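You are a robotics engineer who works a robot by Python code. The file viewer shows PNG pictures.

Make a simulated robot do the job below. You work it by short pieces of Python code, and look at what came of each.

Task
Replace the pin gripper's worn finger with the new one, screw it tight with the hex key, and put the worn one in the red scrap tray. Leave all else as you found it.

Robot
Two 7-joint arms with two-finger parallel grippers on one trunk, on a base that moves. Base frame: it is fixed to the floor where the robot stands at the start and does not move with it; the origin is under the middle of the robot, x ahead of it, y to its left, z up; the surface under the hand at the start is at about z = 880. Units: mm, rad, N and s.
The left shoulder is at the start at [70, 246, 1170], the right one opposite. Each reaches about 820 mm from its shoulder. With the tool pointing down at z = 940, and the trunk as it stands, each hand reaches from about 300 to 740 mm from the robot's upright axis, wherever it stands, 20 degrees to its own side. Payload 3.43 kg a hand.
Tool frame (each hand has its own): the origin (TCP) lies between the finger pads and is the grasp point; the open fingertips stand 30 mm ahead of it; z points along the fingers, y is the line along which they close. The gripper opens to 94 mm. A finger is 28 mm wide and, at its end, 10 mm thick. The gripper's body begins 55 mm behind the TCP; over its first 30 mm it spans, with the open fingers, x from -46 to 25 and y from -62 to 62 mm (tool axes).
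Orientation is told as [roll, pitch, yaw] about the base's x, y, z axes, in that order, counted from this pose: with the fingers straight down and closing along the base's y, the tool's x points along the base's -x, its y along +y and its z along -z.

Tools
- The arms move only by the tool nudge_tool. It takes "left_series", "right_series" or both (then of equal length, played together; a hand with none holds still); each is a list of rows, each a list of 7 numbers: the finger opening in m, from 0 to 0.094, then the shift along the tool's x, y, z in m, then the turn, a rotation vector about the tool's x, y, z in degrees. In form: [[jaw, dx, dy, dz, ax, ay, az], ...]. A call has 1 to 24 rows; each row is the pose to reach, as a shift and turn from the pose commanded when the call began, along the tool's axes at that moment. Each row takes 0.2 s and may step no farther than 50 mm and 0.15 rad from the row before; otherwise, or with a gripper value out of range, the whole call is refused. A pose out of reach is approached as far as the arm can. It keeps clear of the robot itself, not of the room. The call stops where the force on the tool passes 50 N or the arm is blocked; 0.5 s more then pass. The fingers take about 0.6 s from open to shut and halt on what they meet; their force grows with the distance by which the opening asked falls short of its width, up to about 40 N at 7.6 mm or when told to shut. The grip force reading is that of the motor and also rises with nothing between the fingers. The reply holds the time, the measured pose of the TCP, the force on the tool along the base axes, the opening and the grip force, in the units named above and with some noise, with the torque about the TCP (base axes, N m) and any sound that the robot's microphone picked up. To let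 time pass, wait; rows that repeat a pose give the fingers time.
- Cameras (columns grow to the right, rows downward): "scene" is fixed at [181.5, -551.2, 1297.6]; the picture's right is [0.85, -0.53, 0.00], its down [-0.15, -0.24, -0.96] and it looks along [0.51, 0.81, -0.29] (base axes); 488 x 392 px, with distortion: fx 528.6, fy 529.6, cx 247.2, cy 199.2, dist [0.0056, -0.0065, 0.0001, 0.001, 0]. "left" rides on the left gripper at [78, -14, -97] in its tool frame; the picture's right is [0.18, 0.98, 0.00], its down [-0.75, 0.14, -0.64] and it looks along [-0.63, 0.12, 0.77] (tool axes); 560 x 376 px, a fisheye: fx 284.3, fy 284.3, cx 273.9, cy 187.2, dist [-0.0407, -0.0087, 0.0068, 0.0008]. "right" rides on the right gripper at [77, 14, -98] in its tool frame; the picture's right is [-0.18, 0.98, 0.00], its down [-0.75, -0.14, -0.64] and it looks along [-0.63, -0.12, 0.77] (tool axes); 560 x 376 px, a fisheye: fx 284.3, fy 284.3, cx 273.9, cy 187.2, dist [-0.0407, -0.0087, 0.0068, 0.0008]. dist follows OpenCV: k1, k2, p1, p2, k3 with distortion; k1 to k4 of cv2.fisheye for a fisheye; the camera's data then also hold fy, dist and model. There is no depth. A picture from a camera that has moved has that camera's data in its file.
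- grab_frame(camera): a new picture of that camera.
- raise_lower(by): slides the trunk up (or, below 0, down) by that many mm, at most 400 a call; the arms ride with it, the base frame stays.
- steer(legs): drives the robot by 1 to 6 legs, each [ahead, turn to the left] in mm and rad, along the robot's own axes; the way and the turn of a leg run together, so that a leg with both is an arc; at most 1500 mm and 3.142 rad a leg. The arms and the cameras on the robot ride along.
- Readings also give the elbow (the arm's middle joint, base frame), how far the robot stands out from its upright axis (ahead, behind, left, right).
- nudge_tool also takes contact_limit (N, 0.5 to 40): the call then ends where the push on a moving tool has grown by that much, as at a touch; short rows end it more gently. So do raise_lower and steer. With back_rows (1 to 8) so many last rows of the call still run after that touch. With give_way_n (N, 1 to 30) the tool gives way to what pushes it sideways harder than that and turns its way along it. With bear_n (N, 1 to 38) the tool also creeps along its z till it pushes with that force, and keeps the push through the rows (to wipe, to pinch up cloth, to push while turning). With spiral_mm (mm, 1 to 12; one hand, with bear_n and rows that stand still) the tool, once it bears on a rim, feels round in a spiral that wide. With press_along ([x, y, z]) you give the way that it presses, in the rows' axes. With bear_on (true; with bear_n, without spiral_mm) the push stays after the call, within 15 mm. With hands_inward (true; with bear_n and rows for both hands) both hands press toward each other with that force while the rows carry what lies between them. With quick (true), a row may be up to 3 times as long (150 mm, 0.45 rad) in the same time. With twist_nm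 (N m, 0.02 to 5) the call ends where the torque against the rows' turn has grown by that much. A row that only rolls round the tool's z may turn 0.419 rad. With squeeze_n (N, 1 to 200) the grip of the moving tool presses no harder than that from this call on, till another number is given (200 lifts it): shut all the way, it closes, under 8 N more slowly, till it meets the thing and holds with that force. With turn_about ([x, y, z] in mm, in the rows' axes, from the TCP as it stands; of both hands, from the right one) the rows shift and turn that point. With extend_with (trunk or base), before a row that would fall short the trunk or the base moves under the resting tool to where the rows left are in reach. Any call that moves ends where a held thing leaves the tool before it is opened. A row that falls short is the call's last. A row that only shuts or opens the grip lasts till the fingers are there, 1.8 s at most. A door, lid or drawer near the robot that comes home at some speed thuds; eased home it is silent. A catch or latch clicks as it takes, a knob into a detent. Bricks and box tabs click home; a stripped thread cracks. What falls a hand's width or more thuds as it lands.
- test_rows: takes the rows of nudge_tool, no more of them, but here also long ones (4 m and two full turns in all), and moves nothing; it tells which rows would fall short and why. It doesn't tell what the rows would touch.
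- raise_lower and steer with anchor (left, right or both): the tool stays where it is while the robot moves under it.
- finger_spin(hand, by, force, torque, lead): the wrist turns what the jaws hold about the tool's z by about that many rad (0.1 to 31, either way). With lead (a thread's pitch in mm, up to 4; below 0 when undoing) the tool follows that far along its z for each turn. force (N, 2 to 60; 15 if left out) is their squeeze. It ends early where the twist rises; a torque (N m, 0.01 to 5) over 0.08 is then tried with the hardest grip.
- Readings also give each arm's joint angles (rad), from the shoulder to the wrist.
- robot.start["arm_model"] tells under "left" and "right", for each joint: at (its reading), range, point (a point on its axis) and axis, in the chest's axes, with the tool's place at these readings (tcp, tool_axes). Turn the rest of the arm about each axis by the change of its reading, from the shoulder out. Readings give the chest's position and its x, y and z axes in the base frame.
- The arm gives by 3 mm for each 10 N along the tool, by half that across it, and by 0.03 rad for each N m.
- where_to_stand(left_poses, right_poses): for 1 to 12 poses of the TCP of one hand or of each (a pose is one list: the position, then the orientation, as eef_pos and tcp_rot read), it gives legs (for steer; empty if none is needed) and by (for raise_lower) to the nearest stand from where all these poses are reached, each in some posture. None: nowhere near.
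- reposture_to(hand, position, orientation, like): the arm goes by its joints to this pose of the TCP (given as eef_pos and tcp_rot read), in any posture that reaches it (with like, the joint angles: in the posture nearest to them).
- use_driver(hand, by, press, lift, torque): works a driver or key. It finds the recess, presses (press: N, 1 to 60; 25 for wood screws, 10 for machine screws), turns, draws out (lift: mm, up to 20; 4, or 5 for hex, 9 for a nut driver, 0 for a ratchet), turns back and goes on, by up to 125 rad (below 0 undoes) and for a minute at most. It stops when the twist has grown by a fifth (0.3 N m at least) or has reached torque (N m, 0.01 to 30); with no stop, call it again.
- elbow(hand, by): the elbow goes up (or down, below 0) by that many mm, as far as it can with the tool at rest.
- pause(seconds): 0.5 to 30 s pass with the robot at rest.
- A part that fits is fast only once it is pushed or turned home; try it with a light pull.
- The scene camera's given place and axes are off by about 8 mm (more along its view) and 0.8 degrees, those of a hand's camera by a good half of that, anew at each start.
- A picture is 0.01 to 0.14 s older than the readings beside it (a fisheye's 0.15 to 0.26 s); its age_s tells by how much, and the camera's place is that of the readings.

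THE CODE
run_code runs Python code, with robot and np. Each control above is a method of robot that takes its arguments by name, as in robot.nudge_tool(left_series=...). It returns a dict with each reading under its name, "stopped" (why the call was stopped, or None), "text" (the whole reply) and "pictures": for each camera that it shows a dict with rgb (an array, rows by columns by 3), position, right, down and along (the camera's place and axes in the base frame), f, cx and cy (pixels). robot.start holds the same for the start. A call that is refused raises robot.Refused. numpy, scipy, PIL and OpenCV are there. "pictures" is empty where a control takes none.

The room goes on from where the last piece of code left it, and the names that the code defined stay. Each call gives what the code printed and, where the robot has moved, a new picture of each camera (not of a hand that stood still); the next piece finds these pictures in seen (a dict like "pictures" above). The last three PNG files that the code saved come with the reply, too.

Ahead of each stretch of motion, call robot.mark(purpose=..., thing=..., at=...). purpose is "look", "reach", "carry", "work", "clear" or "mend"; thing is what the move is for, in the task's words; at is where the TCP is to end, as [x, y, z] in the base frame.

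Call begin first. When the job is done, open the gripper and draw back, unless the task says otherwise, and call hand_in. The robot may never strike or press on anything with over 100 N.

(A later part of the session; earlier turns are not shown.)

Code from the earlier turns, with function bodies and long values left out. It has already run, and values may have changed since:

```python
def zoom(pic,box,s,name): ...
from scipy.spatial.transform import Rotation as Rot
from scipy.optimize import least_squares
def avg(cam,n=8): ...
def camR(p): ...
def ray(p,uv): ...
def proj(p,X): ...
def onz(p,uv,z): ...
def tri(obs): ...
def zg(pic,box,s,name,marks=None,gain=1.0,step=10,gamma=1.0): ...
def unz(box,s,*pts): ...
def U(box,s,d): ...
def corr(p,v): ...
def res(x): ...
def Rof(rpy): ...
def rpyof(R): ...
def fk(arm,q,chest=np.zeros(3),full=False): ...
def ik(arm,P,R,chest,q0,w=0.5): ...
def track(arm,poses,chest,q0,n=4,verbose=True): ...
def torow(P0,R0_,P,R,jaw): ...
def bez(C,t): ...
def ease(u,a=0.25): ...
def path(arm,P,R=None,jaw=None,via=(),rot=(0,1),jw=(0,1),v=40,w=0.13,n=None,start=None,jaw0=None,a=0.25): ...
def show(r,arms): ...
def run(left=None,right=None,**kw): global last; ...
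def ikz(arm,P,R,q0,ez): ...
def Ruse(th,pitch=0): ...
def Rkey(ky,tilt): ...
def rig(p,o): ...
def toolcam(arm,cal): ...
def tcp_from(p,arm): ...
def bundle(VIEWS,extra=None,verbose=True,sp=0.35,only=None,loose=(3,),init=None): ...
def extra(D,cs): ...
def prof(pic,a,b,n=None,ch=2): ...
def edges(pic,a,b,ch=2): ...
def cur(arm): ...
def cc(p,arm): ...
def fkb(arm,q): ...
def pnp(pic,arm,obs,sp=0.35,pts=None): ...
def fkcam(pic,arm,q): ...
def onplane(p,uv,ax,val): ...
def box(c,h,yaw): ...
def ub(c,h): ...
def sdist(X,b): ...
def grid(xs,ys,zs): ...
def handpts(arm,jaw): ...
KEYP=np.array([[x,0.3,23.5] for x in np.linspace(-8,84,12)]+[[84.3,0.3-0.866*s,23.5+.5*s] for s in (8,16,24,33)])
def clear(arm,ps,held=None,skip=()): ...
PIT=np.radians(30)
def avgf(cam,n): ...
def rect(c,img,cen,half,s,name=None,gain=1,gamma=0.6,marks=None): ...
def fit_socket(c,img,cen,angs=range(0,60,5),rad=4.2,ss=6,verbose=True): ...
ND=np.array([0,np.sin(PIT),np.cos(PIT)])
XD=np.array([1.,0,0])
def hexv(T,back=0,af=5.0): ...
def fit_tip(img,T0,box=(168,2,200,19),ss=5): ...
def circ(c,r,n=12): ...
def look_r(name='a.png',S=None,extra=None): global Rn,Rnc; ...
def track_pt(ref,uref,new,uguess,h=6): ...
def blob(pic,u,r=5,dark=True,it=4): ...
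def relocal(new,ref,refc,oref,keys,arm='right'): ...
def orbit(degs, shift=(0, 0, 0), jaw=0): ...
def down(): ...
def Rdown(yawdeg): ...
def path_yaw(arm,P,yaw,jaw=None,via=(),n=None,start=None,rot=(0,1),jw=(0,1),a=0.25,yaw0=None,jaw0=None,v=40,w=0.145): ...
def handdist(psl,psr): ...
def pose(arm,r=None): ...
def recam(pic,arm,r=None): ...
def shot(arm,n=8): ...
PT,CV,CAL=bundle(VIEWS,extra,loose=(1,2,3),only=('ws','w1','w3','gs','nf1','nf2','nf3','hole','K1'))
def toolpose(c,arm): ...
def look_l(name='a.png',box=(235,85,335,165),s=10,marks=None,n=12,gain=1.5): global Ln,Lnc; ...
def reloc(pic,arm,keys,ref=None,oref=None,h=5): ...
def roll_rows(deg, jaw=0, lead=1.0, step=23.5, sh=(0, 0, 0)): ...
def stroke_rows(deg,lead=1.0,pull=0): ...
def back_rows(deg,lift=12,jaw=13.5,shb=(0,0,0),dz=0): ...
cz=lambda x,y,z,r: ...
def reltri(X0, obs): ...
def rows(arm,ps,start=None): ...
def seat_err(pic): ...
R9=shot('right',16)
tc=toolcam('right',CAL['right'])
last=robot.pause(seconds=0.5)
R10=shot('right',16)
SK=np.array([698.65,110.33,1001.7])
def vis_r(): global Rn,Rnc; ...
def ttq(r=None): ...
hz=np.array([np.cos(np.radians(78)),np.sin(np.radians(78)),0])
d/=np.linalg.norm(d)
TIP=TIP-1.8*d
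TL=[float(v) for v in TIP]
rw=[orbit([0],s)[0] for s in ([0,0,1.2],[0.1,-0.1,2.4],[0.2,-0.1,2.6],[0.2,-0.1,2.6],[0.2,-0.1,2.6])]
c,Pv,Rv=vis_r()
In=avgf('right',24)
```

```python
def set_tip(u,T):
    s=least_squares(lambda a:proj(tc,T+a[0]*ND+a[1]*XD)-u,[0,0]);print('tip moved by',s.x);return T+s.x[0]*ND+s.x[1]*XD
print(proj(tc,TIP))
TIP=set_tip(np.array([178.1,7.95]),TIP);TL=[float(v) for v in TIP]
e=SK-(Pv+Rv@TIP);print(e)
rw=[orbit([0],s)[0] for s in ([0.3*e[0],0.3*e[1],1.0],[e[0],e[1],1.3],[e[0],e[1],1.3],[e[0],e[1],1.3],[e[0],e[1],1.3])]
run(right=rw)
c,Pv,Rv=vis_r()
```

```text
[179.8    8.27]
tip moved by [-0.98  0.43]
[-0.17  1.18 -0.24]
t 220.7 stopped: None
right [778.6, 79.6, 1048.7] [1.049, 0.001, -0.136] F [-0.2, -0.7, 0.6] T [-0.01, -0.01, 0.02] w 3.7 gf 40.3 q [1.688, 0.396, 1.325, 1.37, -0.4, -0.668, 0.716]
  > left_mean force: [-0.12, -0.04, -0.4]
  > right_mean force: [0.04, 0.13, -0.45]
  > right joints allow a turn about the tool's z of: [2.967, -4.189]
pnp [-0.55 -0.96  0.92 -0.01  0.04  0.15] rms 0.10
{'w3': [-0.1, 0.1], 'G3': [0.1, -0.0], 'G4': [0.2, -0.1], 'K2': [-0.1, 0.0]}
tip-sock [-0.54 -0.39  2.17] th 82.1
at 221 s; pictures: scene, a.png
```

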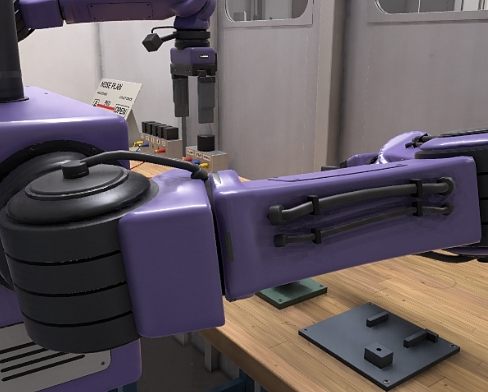

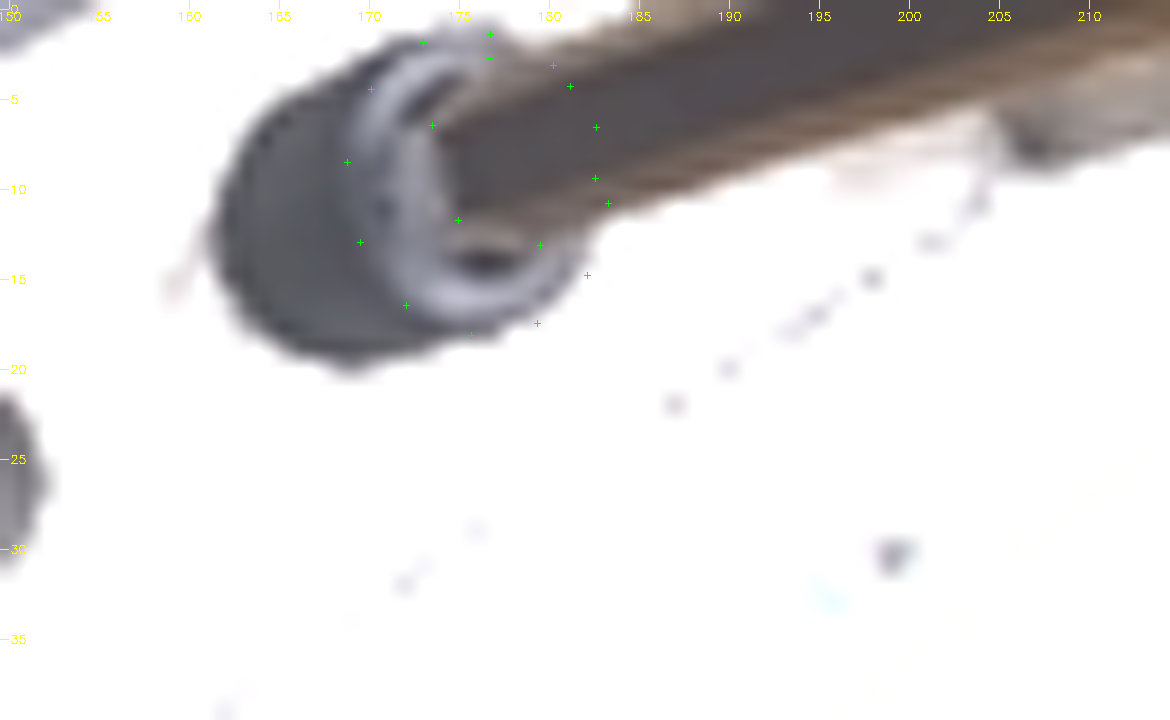

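```python
rw=[orbit([0],[0.4,0.25,-dz])[0] for dz in (0.5,1.1,1.7,2.3,2.9,3.5,4.1,4.8,5.5,6.2,6.9,7.6,8.3,9)]
run(right=rw,contact_limit=2.5)
c,Pv,Rv=vis_r()
```

```text
t 224.1 stopped: stopped in row 14 (right hand): the force on the tool changed by as much as was asked; the commanded pose now lies on the row's line, as far along as the tool got
right [779.6, 80.8, 1041.1] [1.05, 0.003, -0.136] F [0.3, -0.9, 1.2] T [0.04, 0.11, -0.03] w 3.7 gf 40.6 q [1.674, 0.393, 1.325, 1.363, -0.396, -0.663, 0.703]
  > right joints allow a turn about the tool's z of: [3.142, -4.189]
  > stopped in row 14 (right hand): the force on the tool changed by as much as was asked; the commanded pose now lies on the row's line, as far along as the tool got
pnp [-1.06 -1.4   1.03 -0.02  0.06  0.11] rms 0.09
{'w3': [-0.1, 0.0], 'G3': [0.0, 0.0], 'G4': [0.2, -0.0], 'K2': [-0.1, -0.0]}
tip-sock [-0.26  0.38 -4.01] th 82.1
at 224 s; pictures: scene, right, a.png
```

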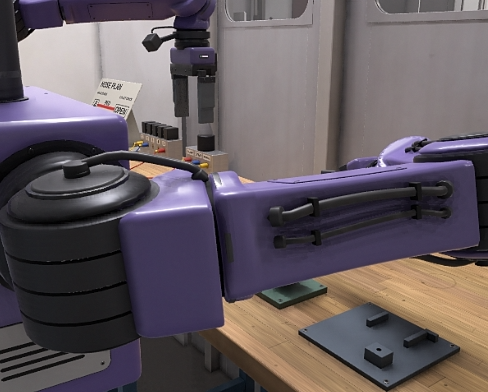

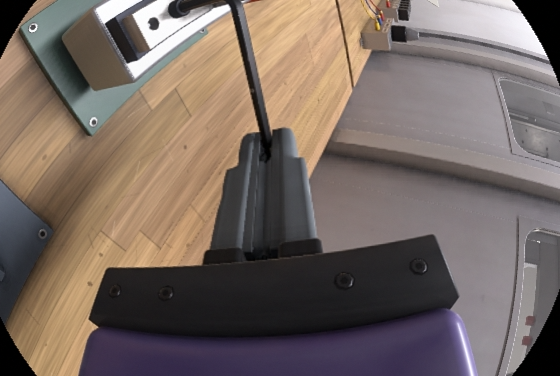

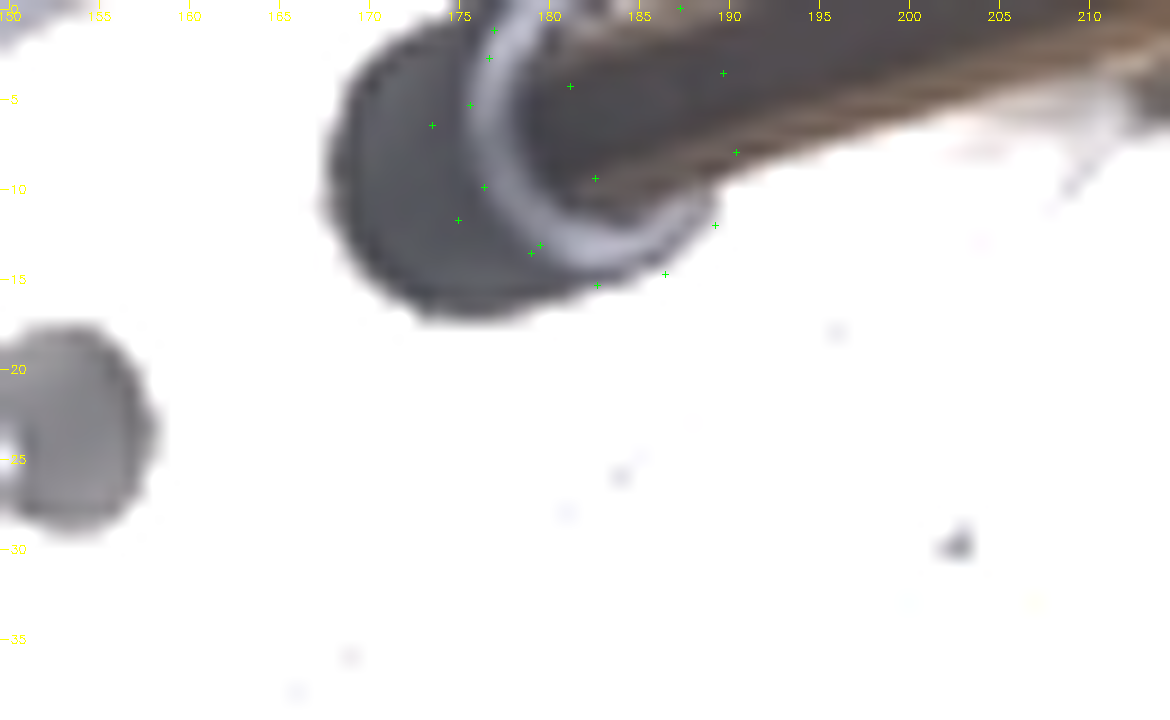

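```python
LOG=[]
def log():
    Pm,Rm=pose('right');th=np.degrees(np.arctan2(Rm[1,2],Rm[0,2]));t=ttq();LOG.append((th,t[2]))
    hz=np.array([np.cos(np.radians(th)),np.sin(np.radians(th)),0]);F=np.array(last['right_force'])
    print('** th %.1f torque about tip'%th,t,'F tang %.1f radial %.1f up %.1f'%(F@hz,F@Rm[:,0],F[2]),'Tz tcp',last['right_torque'][2])
run(right=orbit(-np.arange(1,21)*1.5),bear_n=3,press_along=down(),turn_about=TL,twist_nm=0.25)
log();c,Pv,Rv=vis_r()
```

```text
t 228.6 stopped: None
right [755.0, 44.4, 1040.7] [1.056, 0.004, -0.661] F [0.7, 1.3, 3.7] T [0.13, 0.07, 0.0] w 3.7 gf 40.6 q [2.255, 0.272, 0.696, 1.852, -0.419, 0.237, 1.004]
  > right joints allow a turn about the tool's z of: [5.061, -2.443]
** th 52.1 torque about tip [-0.17 -0.1   0.12] F tang 1.5 radial 0.3 up 3.7 Tz tcp 0.0
pnp [-0.17 -1.28  0.45  0.16  0.15 -0.06] rms 0.13
{'w3': [-0.1, 0.0], 'G3': [-0.0, -0.1], 'G4': [-0.0, -0.0], 'K2': [0.3, -0.0]}
tip-sock [ 1.02  0.98 -4.48] th 52.3
at 229 s; pictures: scene, right, a.png
```

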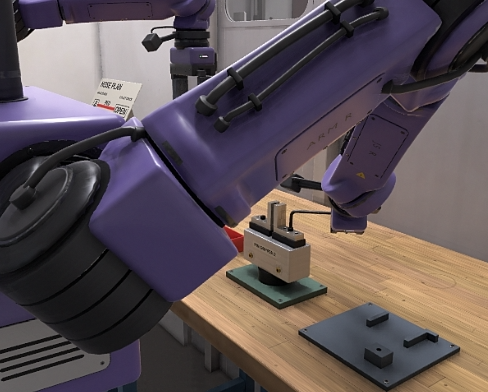

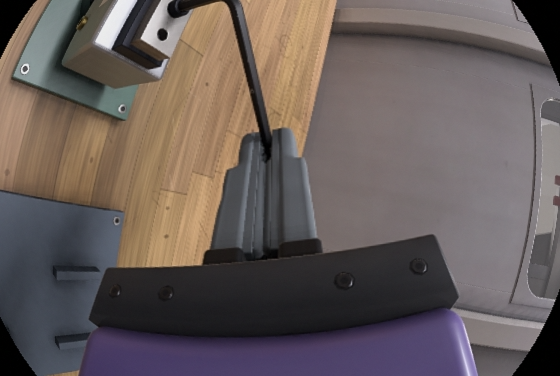

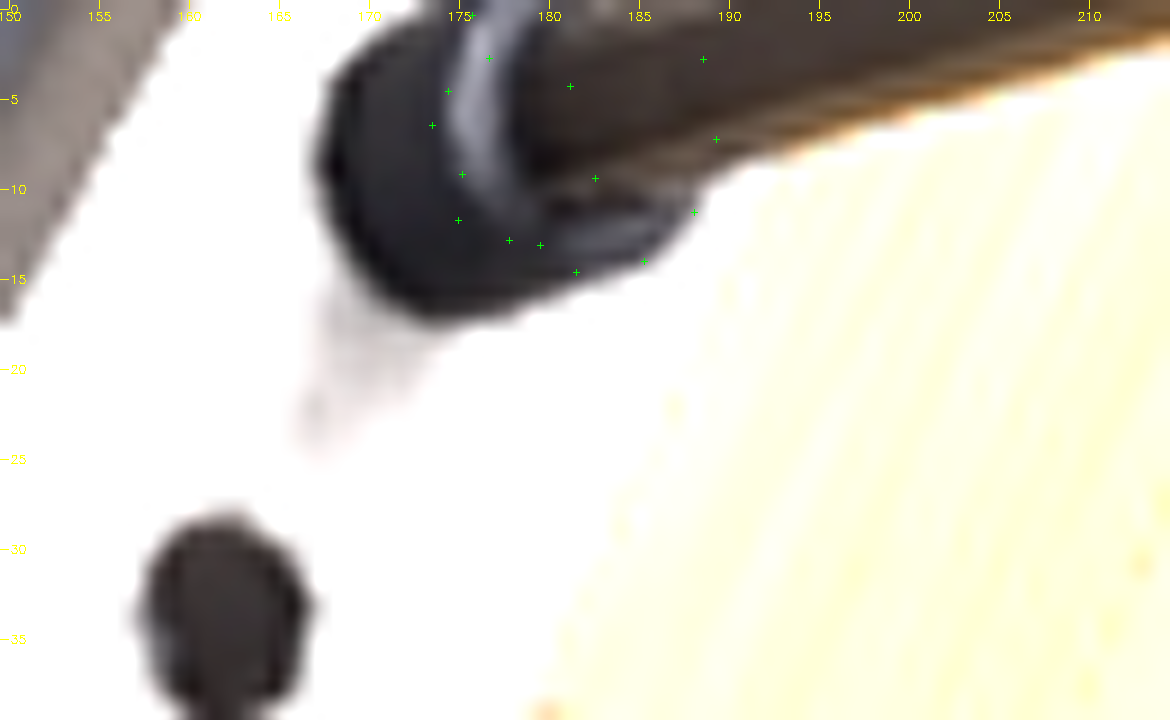

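```python
run(right=orbit(-np.arange(1,16)*1.5),bear_n=3,press_along=down(),turn_about=TL,twist_nm=0.25)
log();c,Pv,Rv=vis_r()
```

```text
t 232.1 stopped: None
right [725.1, 28.2, 1041.2] [1.06, -0.005, -1.056] F [2.4, 1.5, 2.6] T [0.06, -0.07, -0.04] w 3.7 gf 39.8 q [2.574, -0.099, 0.56, 2.063, 0.063, 0.628, 1.028]
  > right joints allow a turn about the tool's z of: [4.887, -0.524]
** th 29.4 torque about tip [-0.22 -0.03  0.2 ] F tang 2.8 radial 0.1 up 2.6 Tz tcp -0.04
pnp [ 0.18 -0.64  1.1   0.42  0.14 -0.12] rms 0.26
{'w3': [-0.1, 0.2], 'G3': [-0.1, -0.4], 'G4': [-0.2, -0.3], 'K2': [0.2, -0.2], 'K1': [0.4, 0.3]}
tip-sock [ 1.56  0.54 -4.36] th 29.8
at 232 s; pictures: scene, right, a.png
```

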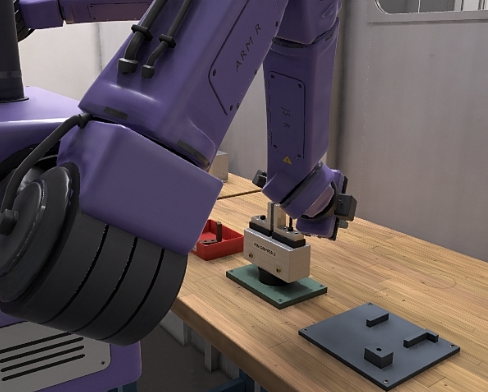

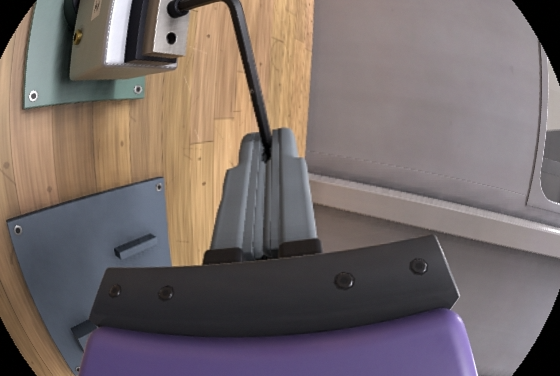

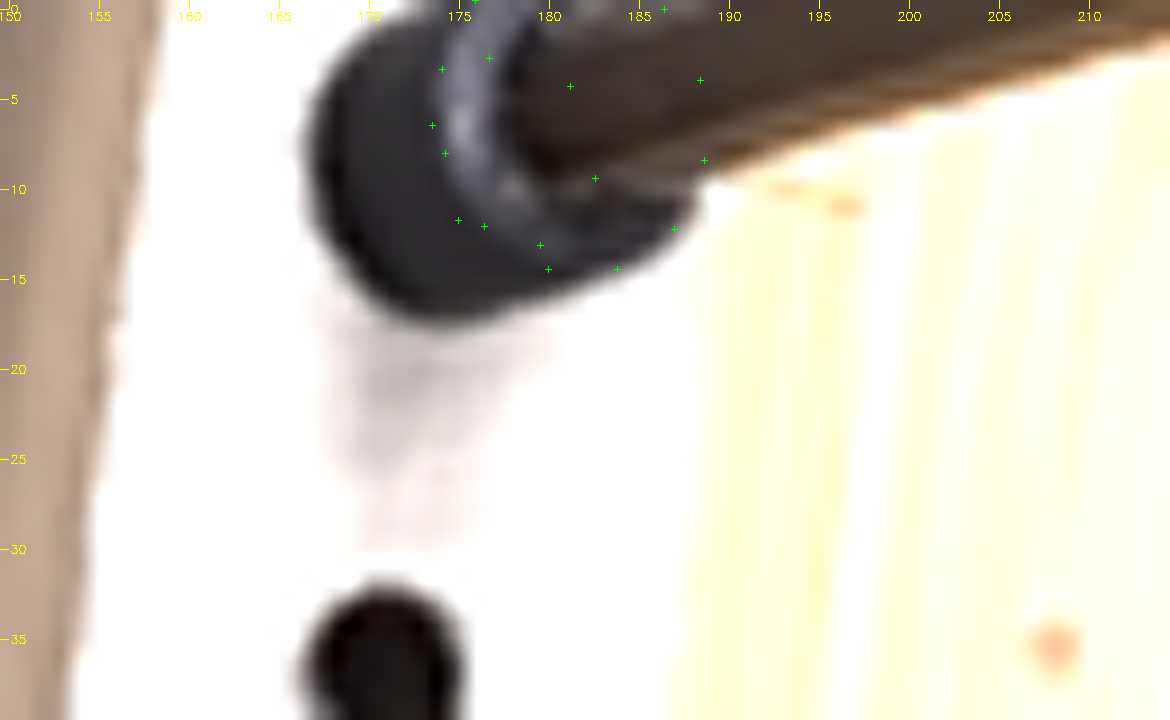

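```python
def meas(n=3):
    global last
    Fs=[];Ts=[]
    for i in range(n):
        last=robot.pause(seconds=0.5);Fs.append(last['right_mean force']);Ts.append(last['right_torque'])
    Pm,Rm=pose('right');F=np.mean(Fs,0);T=np.mean(Ts,0);t=T-np.cross(Rm@TIP/1000,F);th=np.degrees(np.arctan2(Rm[1,2],Rm[0,2]))
    hz=np.array([np.cos(np.radians(th)),np.sin(np.radians(th)),0])
    print('** mean: th %.1f tip torque z %.3f roll %.2f pitch %.2f | F tang %.1f radial %.1f up %.1f | Tz tcp %.2f'%(th,t[2],t@Rm[:,0],t@hz,F@hz,F@Rm[:,0],F[2],T[2]));LOG.append((th,t[2]))
meas(2)
rw=orbit(-np.arange(1,19)*1.5)
print(robot.test_rows(right_series=rw,turn_about=TL)['text'] if False else '')
Pm,Rm=pose('right');T=Pm+Rm@TIP
ps=[(T-Ruse(np.radians(a),PIT)@TIP,Ruse(np.radians(a),PIT),0) for a in (20,10,0,-10,-20)]
print(robot.test_rows(right_series=rows('right',ps))['text'],clear('right',ps))
run(right=rw,bear_n=3,press_along=down(),turn_about=TL,twist_nm=0.25)
log();meas(2);c,Pv,Rv=vis_r()
```

```text
** mean: th 29.4 tip torque z 0.132 roll 0.06 pitch -0.10 | F tang 2.4 radial 0.7 up 1.5 | Tz tcp -0.06

every row is in reach {'tip': (48.9, 'jaws', 4), 'fing': (57.2, 'nfoot', 2), 'body': (83.7, 'body', 0), 'cam': (78.0, 'upr', 4)}
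t 236.1 stopped: stopped in row 13 (right hand): the arm was blocked (upper arm on the robot's body); the commanded pose is now the measured one
right [700.7, 25.4, 1042.0] [1.057, -0.007, -1.332] F [1.4, 1.7, 0.5] T [-0.12, -0.01, 0.05] w 3.7 gf 39.9 q [2.742, -0.33, 0.632, 2.101, 0.552, 0.707, 0.993]
  > right joints allow a turn about the tool's z of: [4.712, 0.0]
  > the right upper arm leant on something, up to 42 N
  > hardest press of base, trunk or arm so far: 42 N
  > stops so far: 1
  > stopped in row 13 (right hand): the arm was blocked (upper arm on the robot's body); the commanded pose is now the measured one
** th 13.4 torque about tip [-0.24  0.05  0.17] F tang 1.8 radial 1.3 up 0.5 Tz tcp 0.05
** mean: th 13.4 tip torque z 0.103 roll 0.00 pitch -0.10 | F tang 0.9 radial 1.9 up -0.8 | Tz tcp 0.07
pnp [-0.02 -0.82  0.24  0.05  0.    0.14] rms 0.23
{'w3': [-0.0, 0.2], 'G3': [-0.1, -0.2], 'G4': [-0.2, -0.5], 'K2': [0.1, 0.3], 'K1': [0.2, -0.0]}
tip-sock [ 1.78  0.01 -4.01] th 13.5
at 237 s; hardest press of base, trunk or arm so far: 42 N; pictures: scene, right, a.png
```

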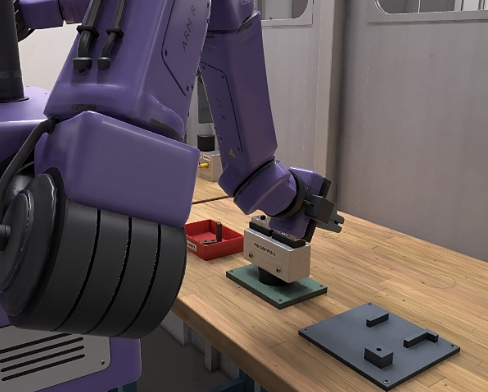

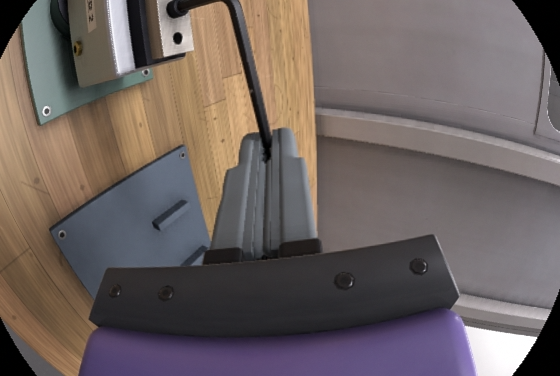

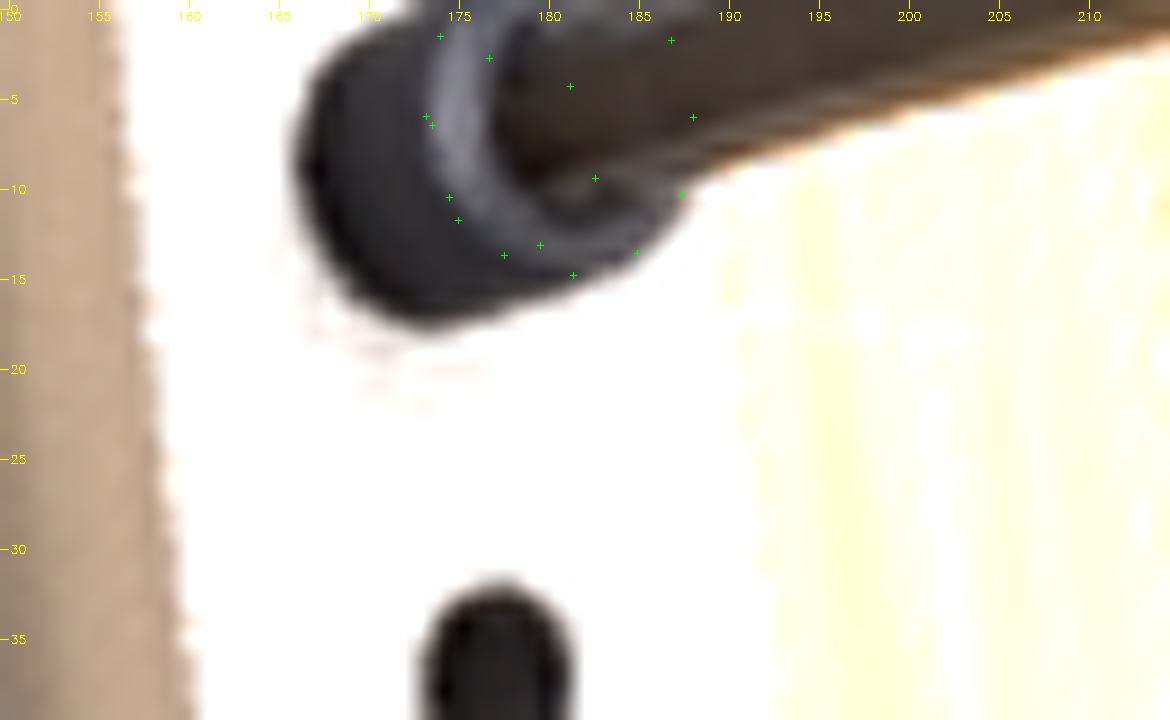

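```python
Rsave=[Rn]
print(last['right_elbow'])
robot.mark(purpose='mend',thing='hex key',at=[float(v) for v in pose('right')[0]])
last=robot.elbow(hand='right',by=-130);show(last,['right']);print(last['right_elbow'])
c,Pv,Rv=vis_r()
print('socket in tool',Rv.T@(SK-[0,0,3.8]-Pv),TIP)
```

```text
[388.7, -136.3, 1408.2]
t 238.9 stopped: None
right [700.6, 25.2, 1042.0] [1.055, -0.007, -1.332] F [0.5, 1.2, 0.2] T [0.03, 0.02, 0.11] w 3.7 gf 40.1 q [2.028, 0.325, 1.087, 2.101, 0.239, 1.393, -0.052]
  > the right upper arm leant on something, up to 33 N
  > hardest press of base, trunk or arm so far: 42 N
  > stops so far: 1
[520.2, -315.5, 1285.4]
pnp [-0.39 -0.79 -0.1   0.05 -0.05  0.09] rms 0.16
{'w3': [-0.0, 0.2], 'G3': [-0.1, -0.1], 'G4': [-0.2, -0.4], 'K2': [0.1, 0.1], 'K1': [0.2, 0.0]}
tip-sock [ 1.51 -0.19 -3.97] th 13.5
socket in tool [ 84.93 -29.05  36.57] [ 84.39 -28.5   37.9 ]
at 239 s; hardest press of base, trunk or arm so far: 42 N; pictures: scene, a.png
```

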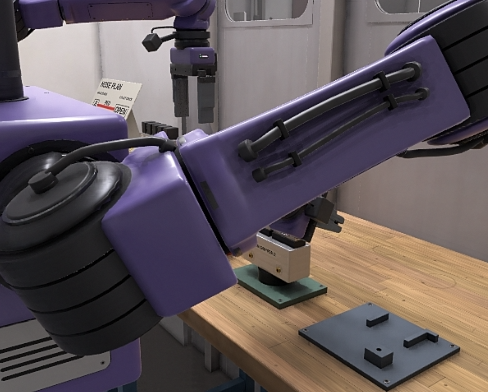

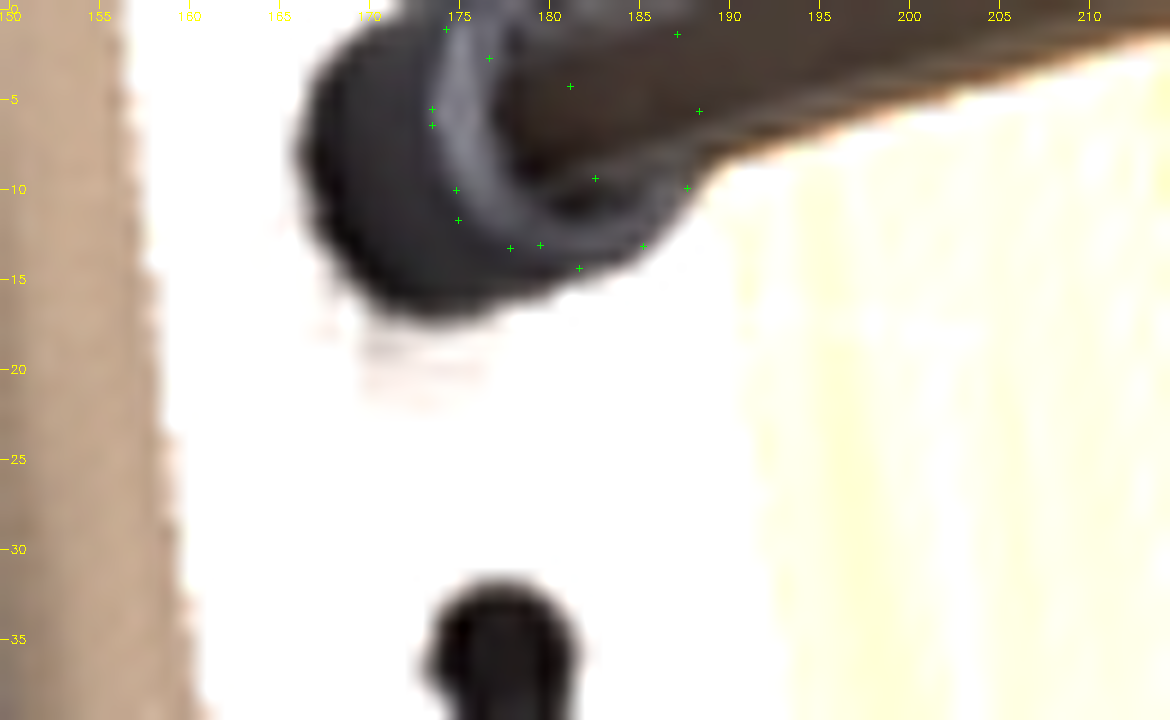

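```python
TIP=Rv.T@(SK-[0,0,3.9]-Pv);TL=[float(v) for v in TIP]
robot.mark(purpose='work',thing="new finger's screw",at=[float(v) for v in SK-[0,0,3.9]-Ruse(np.radians(-14),PIT)@TIP])
rw=orbit(-np.arange(1,15)*2.0,[0,0,-0.9])
run(right=rw,turn_about=TL,contact_limit=6)
log();meas(2);c,Pv,Rv=vis_r();Rsave.append(Rn)
```

```text
t 242.3 stopped: None
right [661.7, 31.4, 1040.4] [1.061, -0.004, -1.816] F [2.2, -0.4, 1.7] T [-0.07, -0.06, 0.17] w 3.7 gf 39.9 q [2.101, -0.026, 1.122, 1.953, 0.408, 1.943, 0.058]
  > right joints allow a turn about the tool's z of: [4.189, -2.269]
  > hardest press of base, trunk or arm so far: 42 N
  > stops so far: 1
** th -14.3 torque about tip [-0.18  0.1   0.36] F tang 2.2 radial 0.1 up 1.7 Tz tcp 0.17
** mean: th -14.3 tip torque z 0.301 roll 0.07 pitch -0.29 | F tang 2.3 radial 0.7 up 2.9 | Tz tcp 0.12
pnp [-0.55  1.47 -2.11  0.23  0.32  0.99] rms 2.05
{'w3': [-1.4, 0.6], 'G3': [4.8, -3.0], 'G4': [-0.6, 0.9], 'K2': [-2.4, 0.7], 'K1': [0.3, 0.5]}
tip-sock [-0.03 -0.13 -1.68] th -14.2
at 243 s; hardest press of base, trunk or arm so far: 42 N; pictures: scene, right, a.png
```

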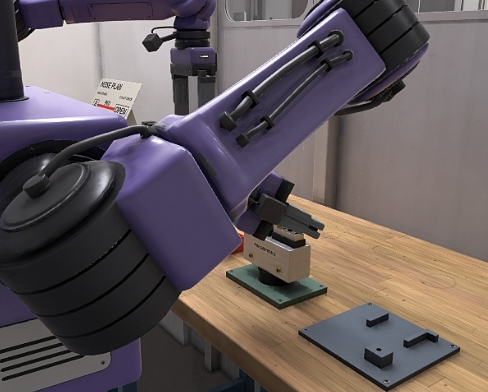

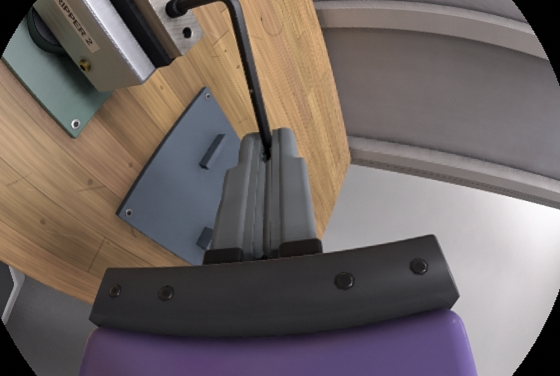

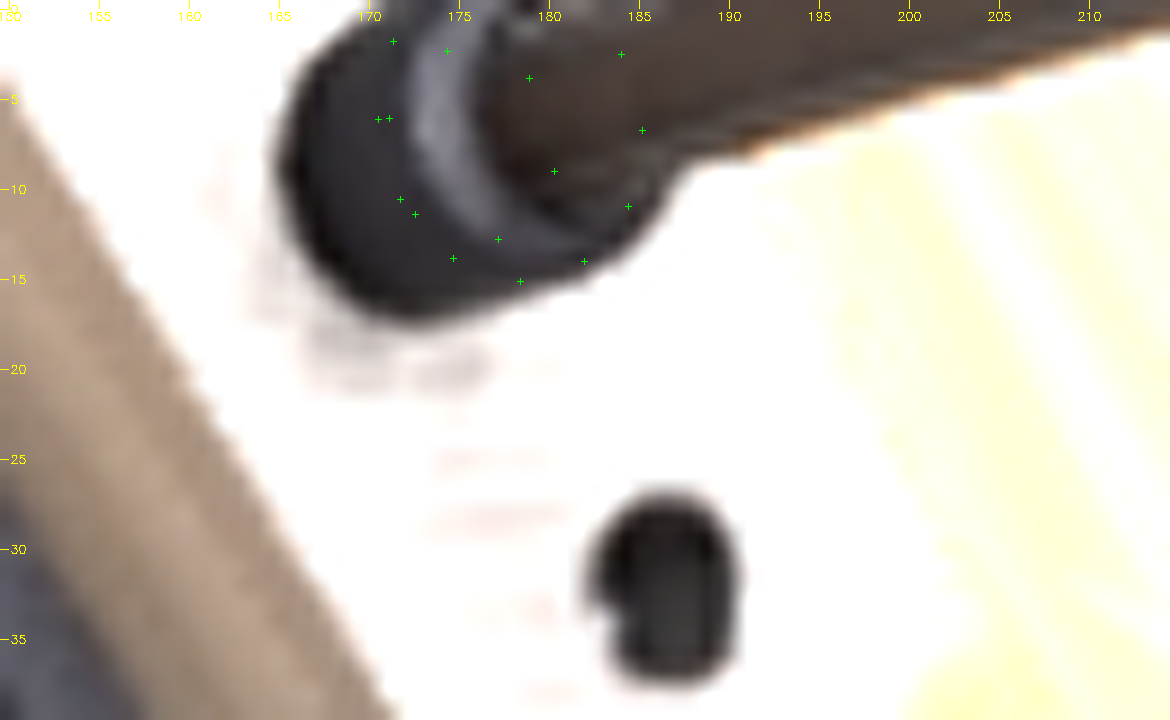

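```python
Pm,Rm=pose('right');T=Pm+Rm@TIP
ps=[(T-Ruse(np.radians(a),PIT)@TIP,Ruse(np.radians(a),PIT),0) for a in (-18,-22,-26,-30,-34)]
print(robot.test_rows(right_series=rows('right',ps))['text'],clear('right',ps))
_=track('right',[p[:2] for p in ps],np.array(last['chest position']),last['right_joint angles'],n=1)
print(LOG)
```

```text
every row is in reach {'tip': (49.7, 'jaws', 3), 'fing': (58.6, 'jaws', 0), 'body': (90.8, 'nupr', 4), 'cam': (67.3, 'upr', 4)}
   [ 657.   34. 1041.] [ 2.1  -0.05  1.13  1.92  0.45  2.    0.06] err 0.0 max 0.0 elbow [ 518. -204. 1306.]
   [ 651.   37. 1041.] [ 2.11 -0.1   1.14  1.87  0.48  2.06  0.06] err 0.0 max 0.0 elbow [ 515. -191. 1306.]
   [ 647.   40. 1041.] [ 2.11 -0.15  1.14  1.82  0.51  2.11  0.06] err 0.0 max 0.0 elbow [ 512. -177. 1305.]
   [ 642.   44. 1041.] [ 2.11 -0.2   1.14  1.77  0.54  2.17  0.06] err 0.0 max 0.0 elbow [ 509. -164. 1304.]
   [ 637.   48. 1041.] [ 2.11 -0.24  1.14  1.71  0.57  2.22  0.06] err 0.0 max 0.0 elbow [ 505. -151. 1302.]
[(np.float64(52.12418611836254), np.float64(0.11840717843478253)), (np.float64(29.366706465758476), np.float64(0.19569041109652882)), (np.float64(29.38271019319658), np.float64(0.13222700396508272)), (np.float64(13.431845612593506), np.float64(0.17297765211059946)), (np.float64(13.424547663367834), np.float64(0.10261047706213983)), (np.float64(-14.269150907648738), np.float64(0.35647779457159867)), (np.float64(-14.28316748859336), np.float64(0.30125387030350265))]
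at 243 s; hardest press of base, trunk or arm so far: 42 N; pictures: scene
```

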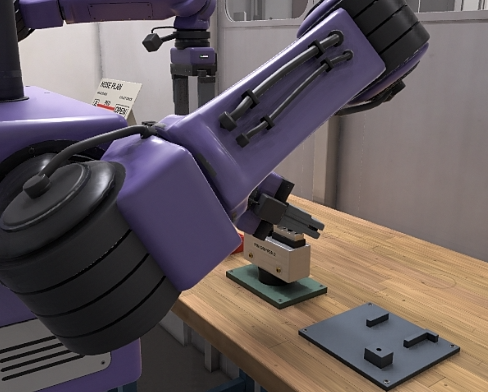

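```python
def vis_r(keys=(('w3',8),('G3',3),('G4',3.2),('K2',2.5),('K1',3))):
    global Rn,Rnc
    Rn=shot('right',16);Rnc=cc(Rn,'right');o={}
    for k,r in keys:
        u=proj(Rnc,PT[k])
        if 8<u[0]<550 and 8<u[1]<255:
            u=blob(Rn,u,r+1.5,it=2);o[k]=blob(Rn,u,r)
    while True:
        c,P,R=pnp(Rn,'right',o);e={k:np.linalg.norm(proj(c,PT[k])-o[k]) for k in o};w=max(e,key=e.get)
        if e[w]<0.9 or len(o)<=3: break
        o.pop(w)
    print({k:round(v,1) for k,v in e.items()},'tip-sock',P+R@TIP-SK,'th %.1f'%np.degrees(np.arctan2(R[1,2],R[0,2])))
    zg(Rn,(150,0,260,50),11,'a.png',gamma=0.8,gain=1.7,step=5,marks=np.r_[proj(c,circ(SK,4.6)),proj(tc,hexv(TIP))])
    return c,P,R
rw=orbit(-np.arange(1,9)*1.5)
run(right=rw,turn_about=TL,contact_limit=6)
log();meas(2);c,Pv,Rv=vis_r();Rsave.append(Rn)
```

```text
t 245.4 stopped: None
right [645.2, 41.4, 1041.2] [1.061, -0.009, -2.029] F [4.1, 0.1, 4.9] T [0.01, -0.13, 0.12] w 3.7 gf 39.7 q [2.114, -0.173, 1.134, 1.81, 0.511, 2.119, 0.059]
  > right joints allow a turn about the tool's z of: [3.665, -1.571]
  > hardest press of base, trunk or arm so far: 42 N
  > stops so far: 1
** th -26.4 torque about tip [-0.33  0.31  0.39] F tang 3.6 radial 1.8 up 4.9 Tz tcp 0.12
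** mean: th -26.6 tip torque z 0.368 roll 0.10 pitch -0.31 | F tang 3.5 radial 0.8 up 3.9 | Tz tcp 0.09
pnp [ 0.66 -0.88  0.24  0.03 -0.21 -0.1 ] rms 0.40
pnp [ 0.54 -0.62 -0.02  0.03 -0.16  0.07] rms 0.23
{'w3': np.float64(0.2), 'G4': np.float64(0.5), 'K2': np.float64(0.2), 'K1': np.float64(0.3)} tip-sock [ 1.15 -1.02 -4.48] th -26.5
at 246 s; hardest press of base, trunk or arm so far: 42 N; pictures: scene, right, a.png
```

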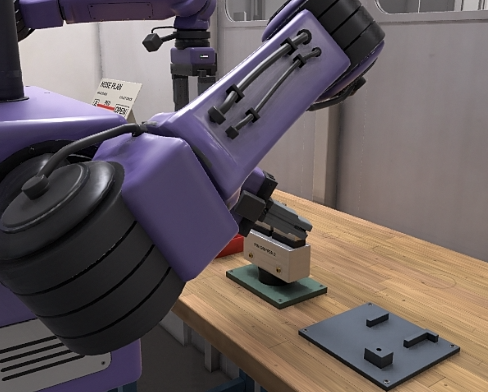

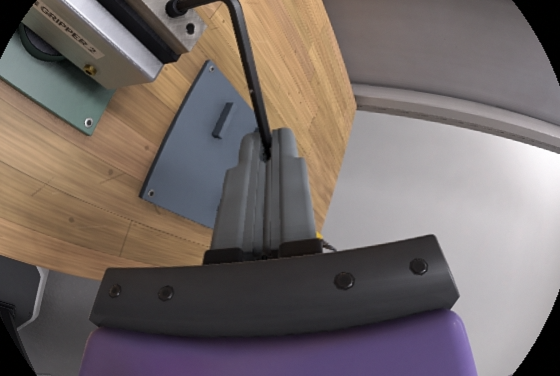

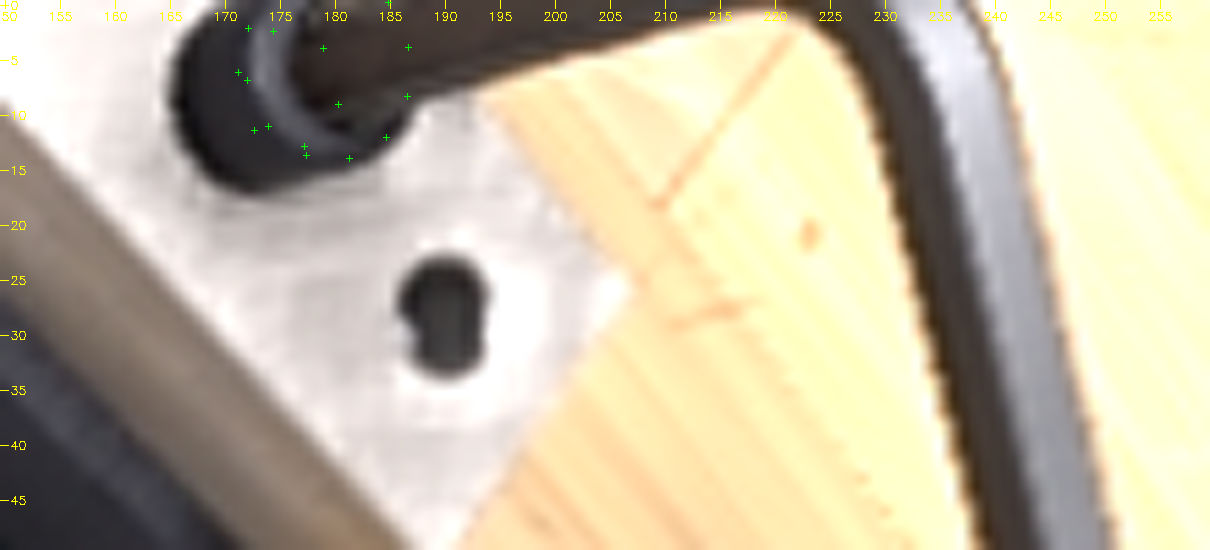

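```python
rw=[orbit([a],[0,0,dz])[0] for a,dz in ((2,0.6),(4,1.5),(5,3),(5,5),(5,8),(5,11))]
run(right=rw,turn_about=TL,contact_limit=7)
assert last['stopped'] is None
Pm,Rm=pose('right');T0=Pm+Rm@TIP;th0=np.degrees(np.arctan2(Rm[1,2],Rm[0,2]));print(T0,th0)
def swing(T0,th0,T1,th1,n,R0_=None,up=6):
    ps=[];tilt=np.zeros(3) if R0_ is None else Rot.from_matrix(R0_@Ruse(np.radians(th0),PIT).T).as_rotvec()
    for k in range(1,n+1):
        t=ease(k/n,0.25);R=Rot.from_rotvec(tilt*(1-t)).as_matrix()@Ruse(np.radians(th0+(th1-th0)*t),PIT)
        ps.append((bez([T0,(T0+T1)/2+[0,0,up],T1],t)-R@TIP,R,0))
    return ps
th1=55;R=Ruse(np.radians(th1),PIT);hz=np.array([np.cos(np.radians(th1)),np.sin(np.radians(th1)),0])
T1=SK+[0,0,13]+10*R[:,0]-6*hz
ps=swing(T0,th0,T1,th1,14,Rm);print(clear('right',ps,KEYP),robot.test_rows(right_series=rows('right',ps))['text'])
rw=rows('right',ps);run(right=rw+rw[-1:]*2)
R11=shot('right',16);I11=avgf('right',32);R11c=cc(R11,'right')
zg(R11,(150,0,260,70),11,'b.png',gamma=0.8,gain=1.5,step=5,marks=proj(R11c,[SK,PT['w1'],PT['w3']]))
```

```text
t 248.2 stopped: None
right [650.4, 37.5, 1052.0] [1.061, -0.008, -1.947] F [0.2, -0.6, 0.8] T [0.0, 0.01, 0.05] w 3.7 gf 40.0 q [2.133, -0.105, 1.147, 1.874, 0.489, 2.058, 0.042]
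  > right joints allow a turn about the tool's z of: [3.84, -2.094]
  > hardest press of base, trunk or arm so far: 42 N
  > stops so far: 1
[ 698.24  108.56 1007.68] -21.902249757372573
{'tip': (54.0, 'nfoot', 11), 'fing': (62.7, 'nfoot', 13), 'body': (94.2, 'nfoot', 13), 'cam': (83.6, 'upr', 0), 'held': (10.7, 'nfoot', 0)} every row is in reach
t 251.5 stopped: None
right [746.5, 49.4, 1059.5] [1.05, 0.001, -0.604] F [0.6, -0.6, 0.3] T [-0.02, -0.01, 0.0] w 3.7 gf 39.3 q [2.04, 0.489, 1.004, 1.859, 0.84, 0.248, -0.536]
  > left_mean force: [-0.17, 0.29, 0.21]
  > right_mean force: [-0.14, 0.52, -0.39]
  > right joints allow a turn about the tool's z of: [5.061, -5.061]
  > hardest press of base, trunk or arm so far: 42 N
  > stops so far: 1
at 252 s; hardest press of base, trunk or arm so far: 42 N; pictures: scene, right, b.png
```

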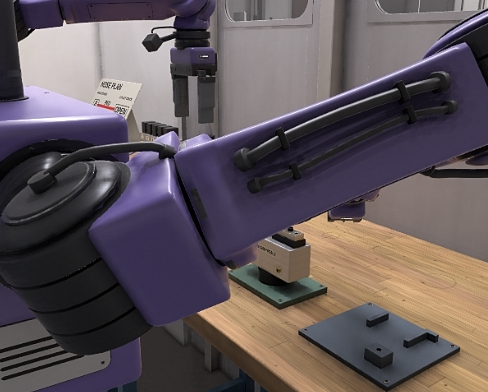

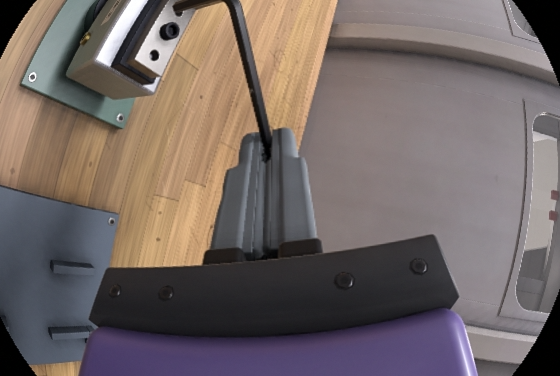

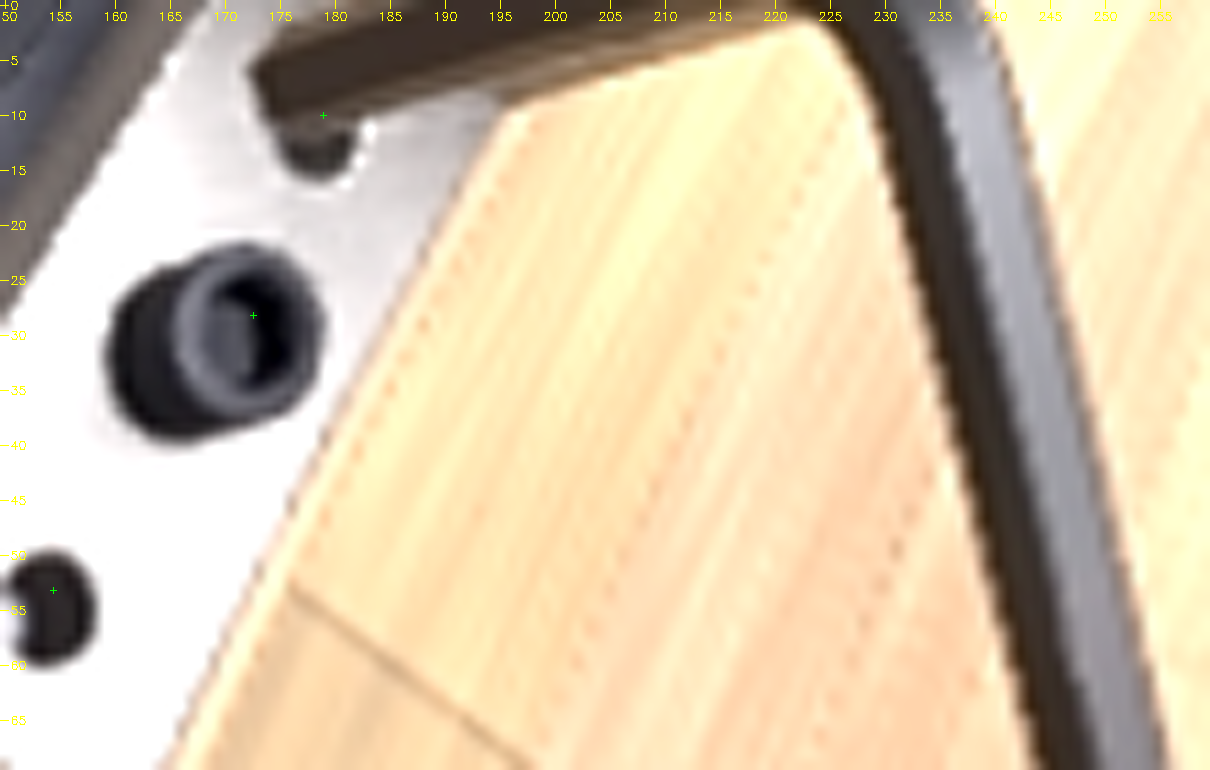

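```python
o={k:blob(R11,blob(R11,proj(R11c,PT[k]),r+1.5,it=2),r) for k,r in (('w3',7.5),('G3',2.8),('G4',3),('K2',2.3))}
c,Pv,Rv=pnp(R11,'right',o);print({k:np.round(proj(c,PT[k])-o[k],1).tolist() for k in o});R11b=c
best=fit_socket(c,I11,SK,rad=3.9);print(best)
rect(c,I11,SK,8,50,'a.png',gain=2.5,gamma=0.8)
zg({'rgb':I11},(160,0,200,42),22,'b.png',gamma=0.8,gain=1.6,step=5,marks=proj(tc,hexv(TIP)))
zg(R11,(165,0,285,130),8,'c.png',gamma=0.6,step=5)
for v in (15,25,40,60,110):
    c0=238+(v-20)*0.262
    print(v,[np.round(edges(im,(c0-10,v),(c0+10,v),ch=0),2)[:,0] for im in (R9,R11)])
```

```text
pnp [-0.45 -1.23  0.51 -0.04 -0.04  0.22] rms 0.14
{'w3': [-0.1, 0.1], 'G3': [0.1, -0.0], 'G4': [0.2, -0.2], 'K2': [-0.2, 0.1]}
0 4.90 [698.53 110.03   5.7    3.05   0.69]
5 4.97 [698.55 110.09   5.74   3.16   0.66]
10 4.87 [698.55 110.16   5.86   3.32   0.66]
15 4.59 [698.58 110.21   5.91   3.44   0.6 ]
20 4.17 [698.6  110.25   5.95   3.53   0.55]
25 3.79 [698.6  110.27   5.94   3.55   0.52]
30 3.63 [698.59 110.27   5.88   3.51   0.51]
35 3.65 [698.59 110.28   5.81   3.48   0.5 ]
40 3.82 [698.59 110.24   5.76   3.41   0.51]
45 4.11 [698.59 110.19   5.73   3.37   0.53]
50 4.44 [698.58 110.13   5.69   3.25   0.57]
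55 4.71 [698.56 110.05   5.69   3.1    0.65]
(np.float64(3.62546953837217), 30, array([698.59, 110.27,   5.88,   3.51,   0.51]))
15 [array([231.09, 244.49]), array([229.69, 236.49])]
25 [array([233.51, 247.11]), array([232.31, 246.31])]
40 [array([237.04, 250.24]), array([235.84, 249.44])]
60 [array([242.08, 254.28]), array([240.68, 254.48])]
110 [array([253.78, 265.18]), array([253.58, 265.38])]
at 252 s; hardest press of base, trunk or arm so far: 42 N; pictures: a.png, b.png, c.png
```

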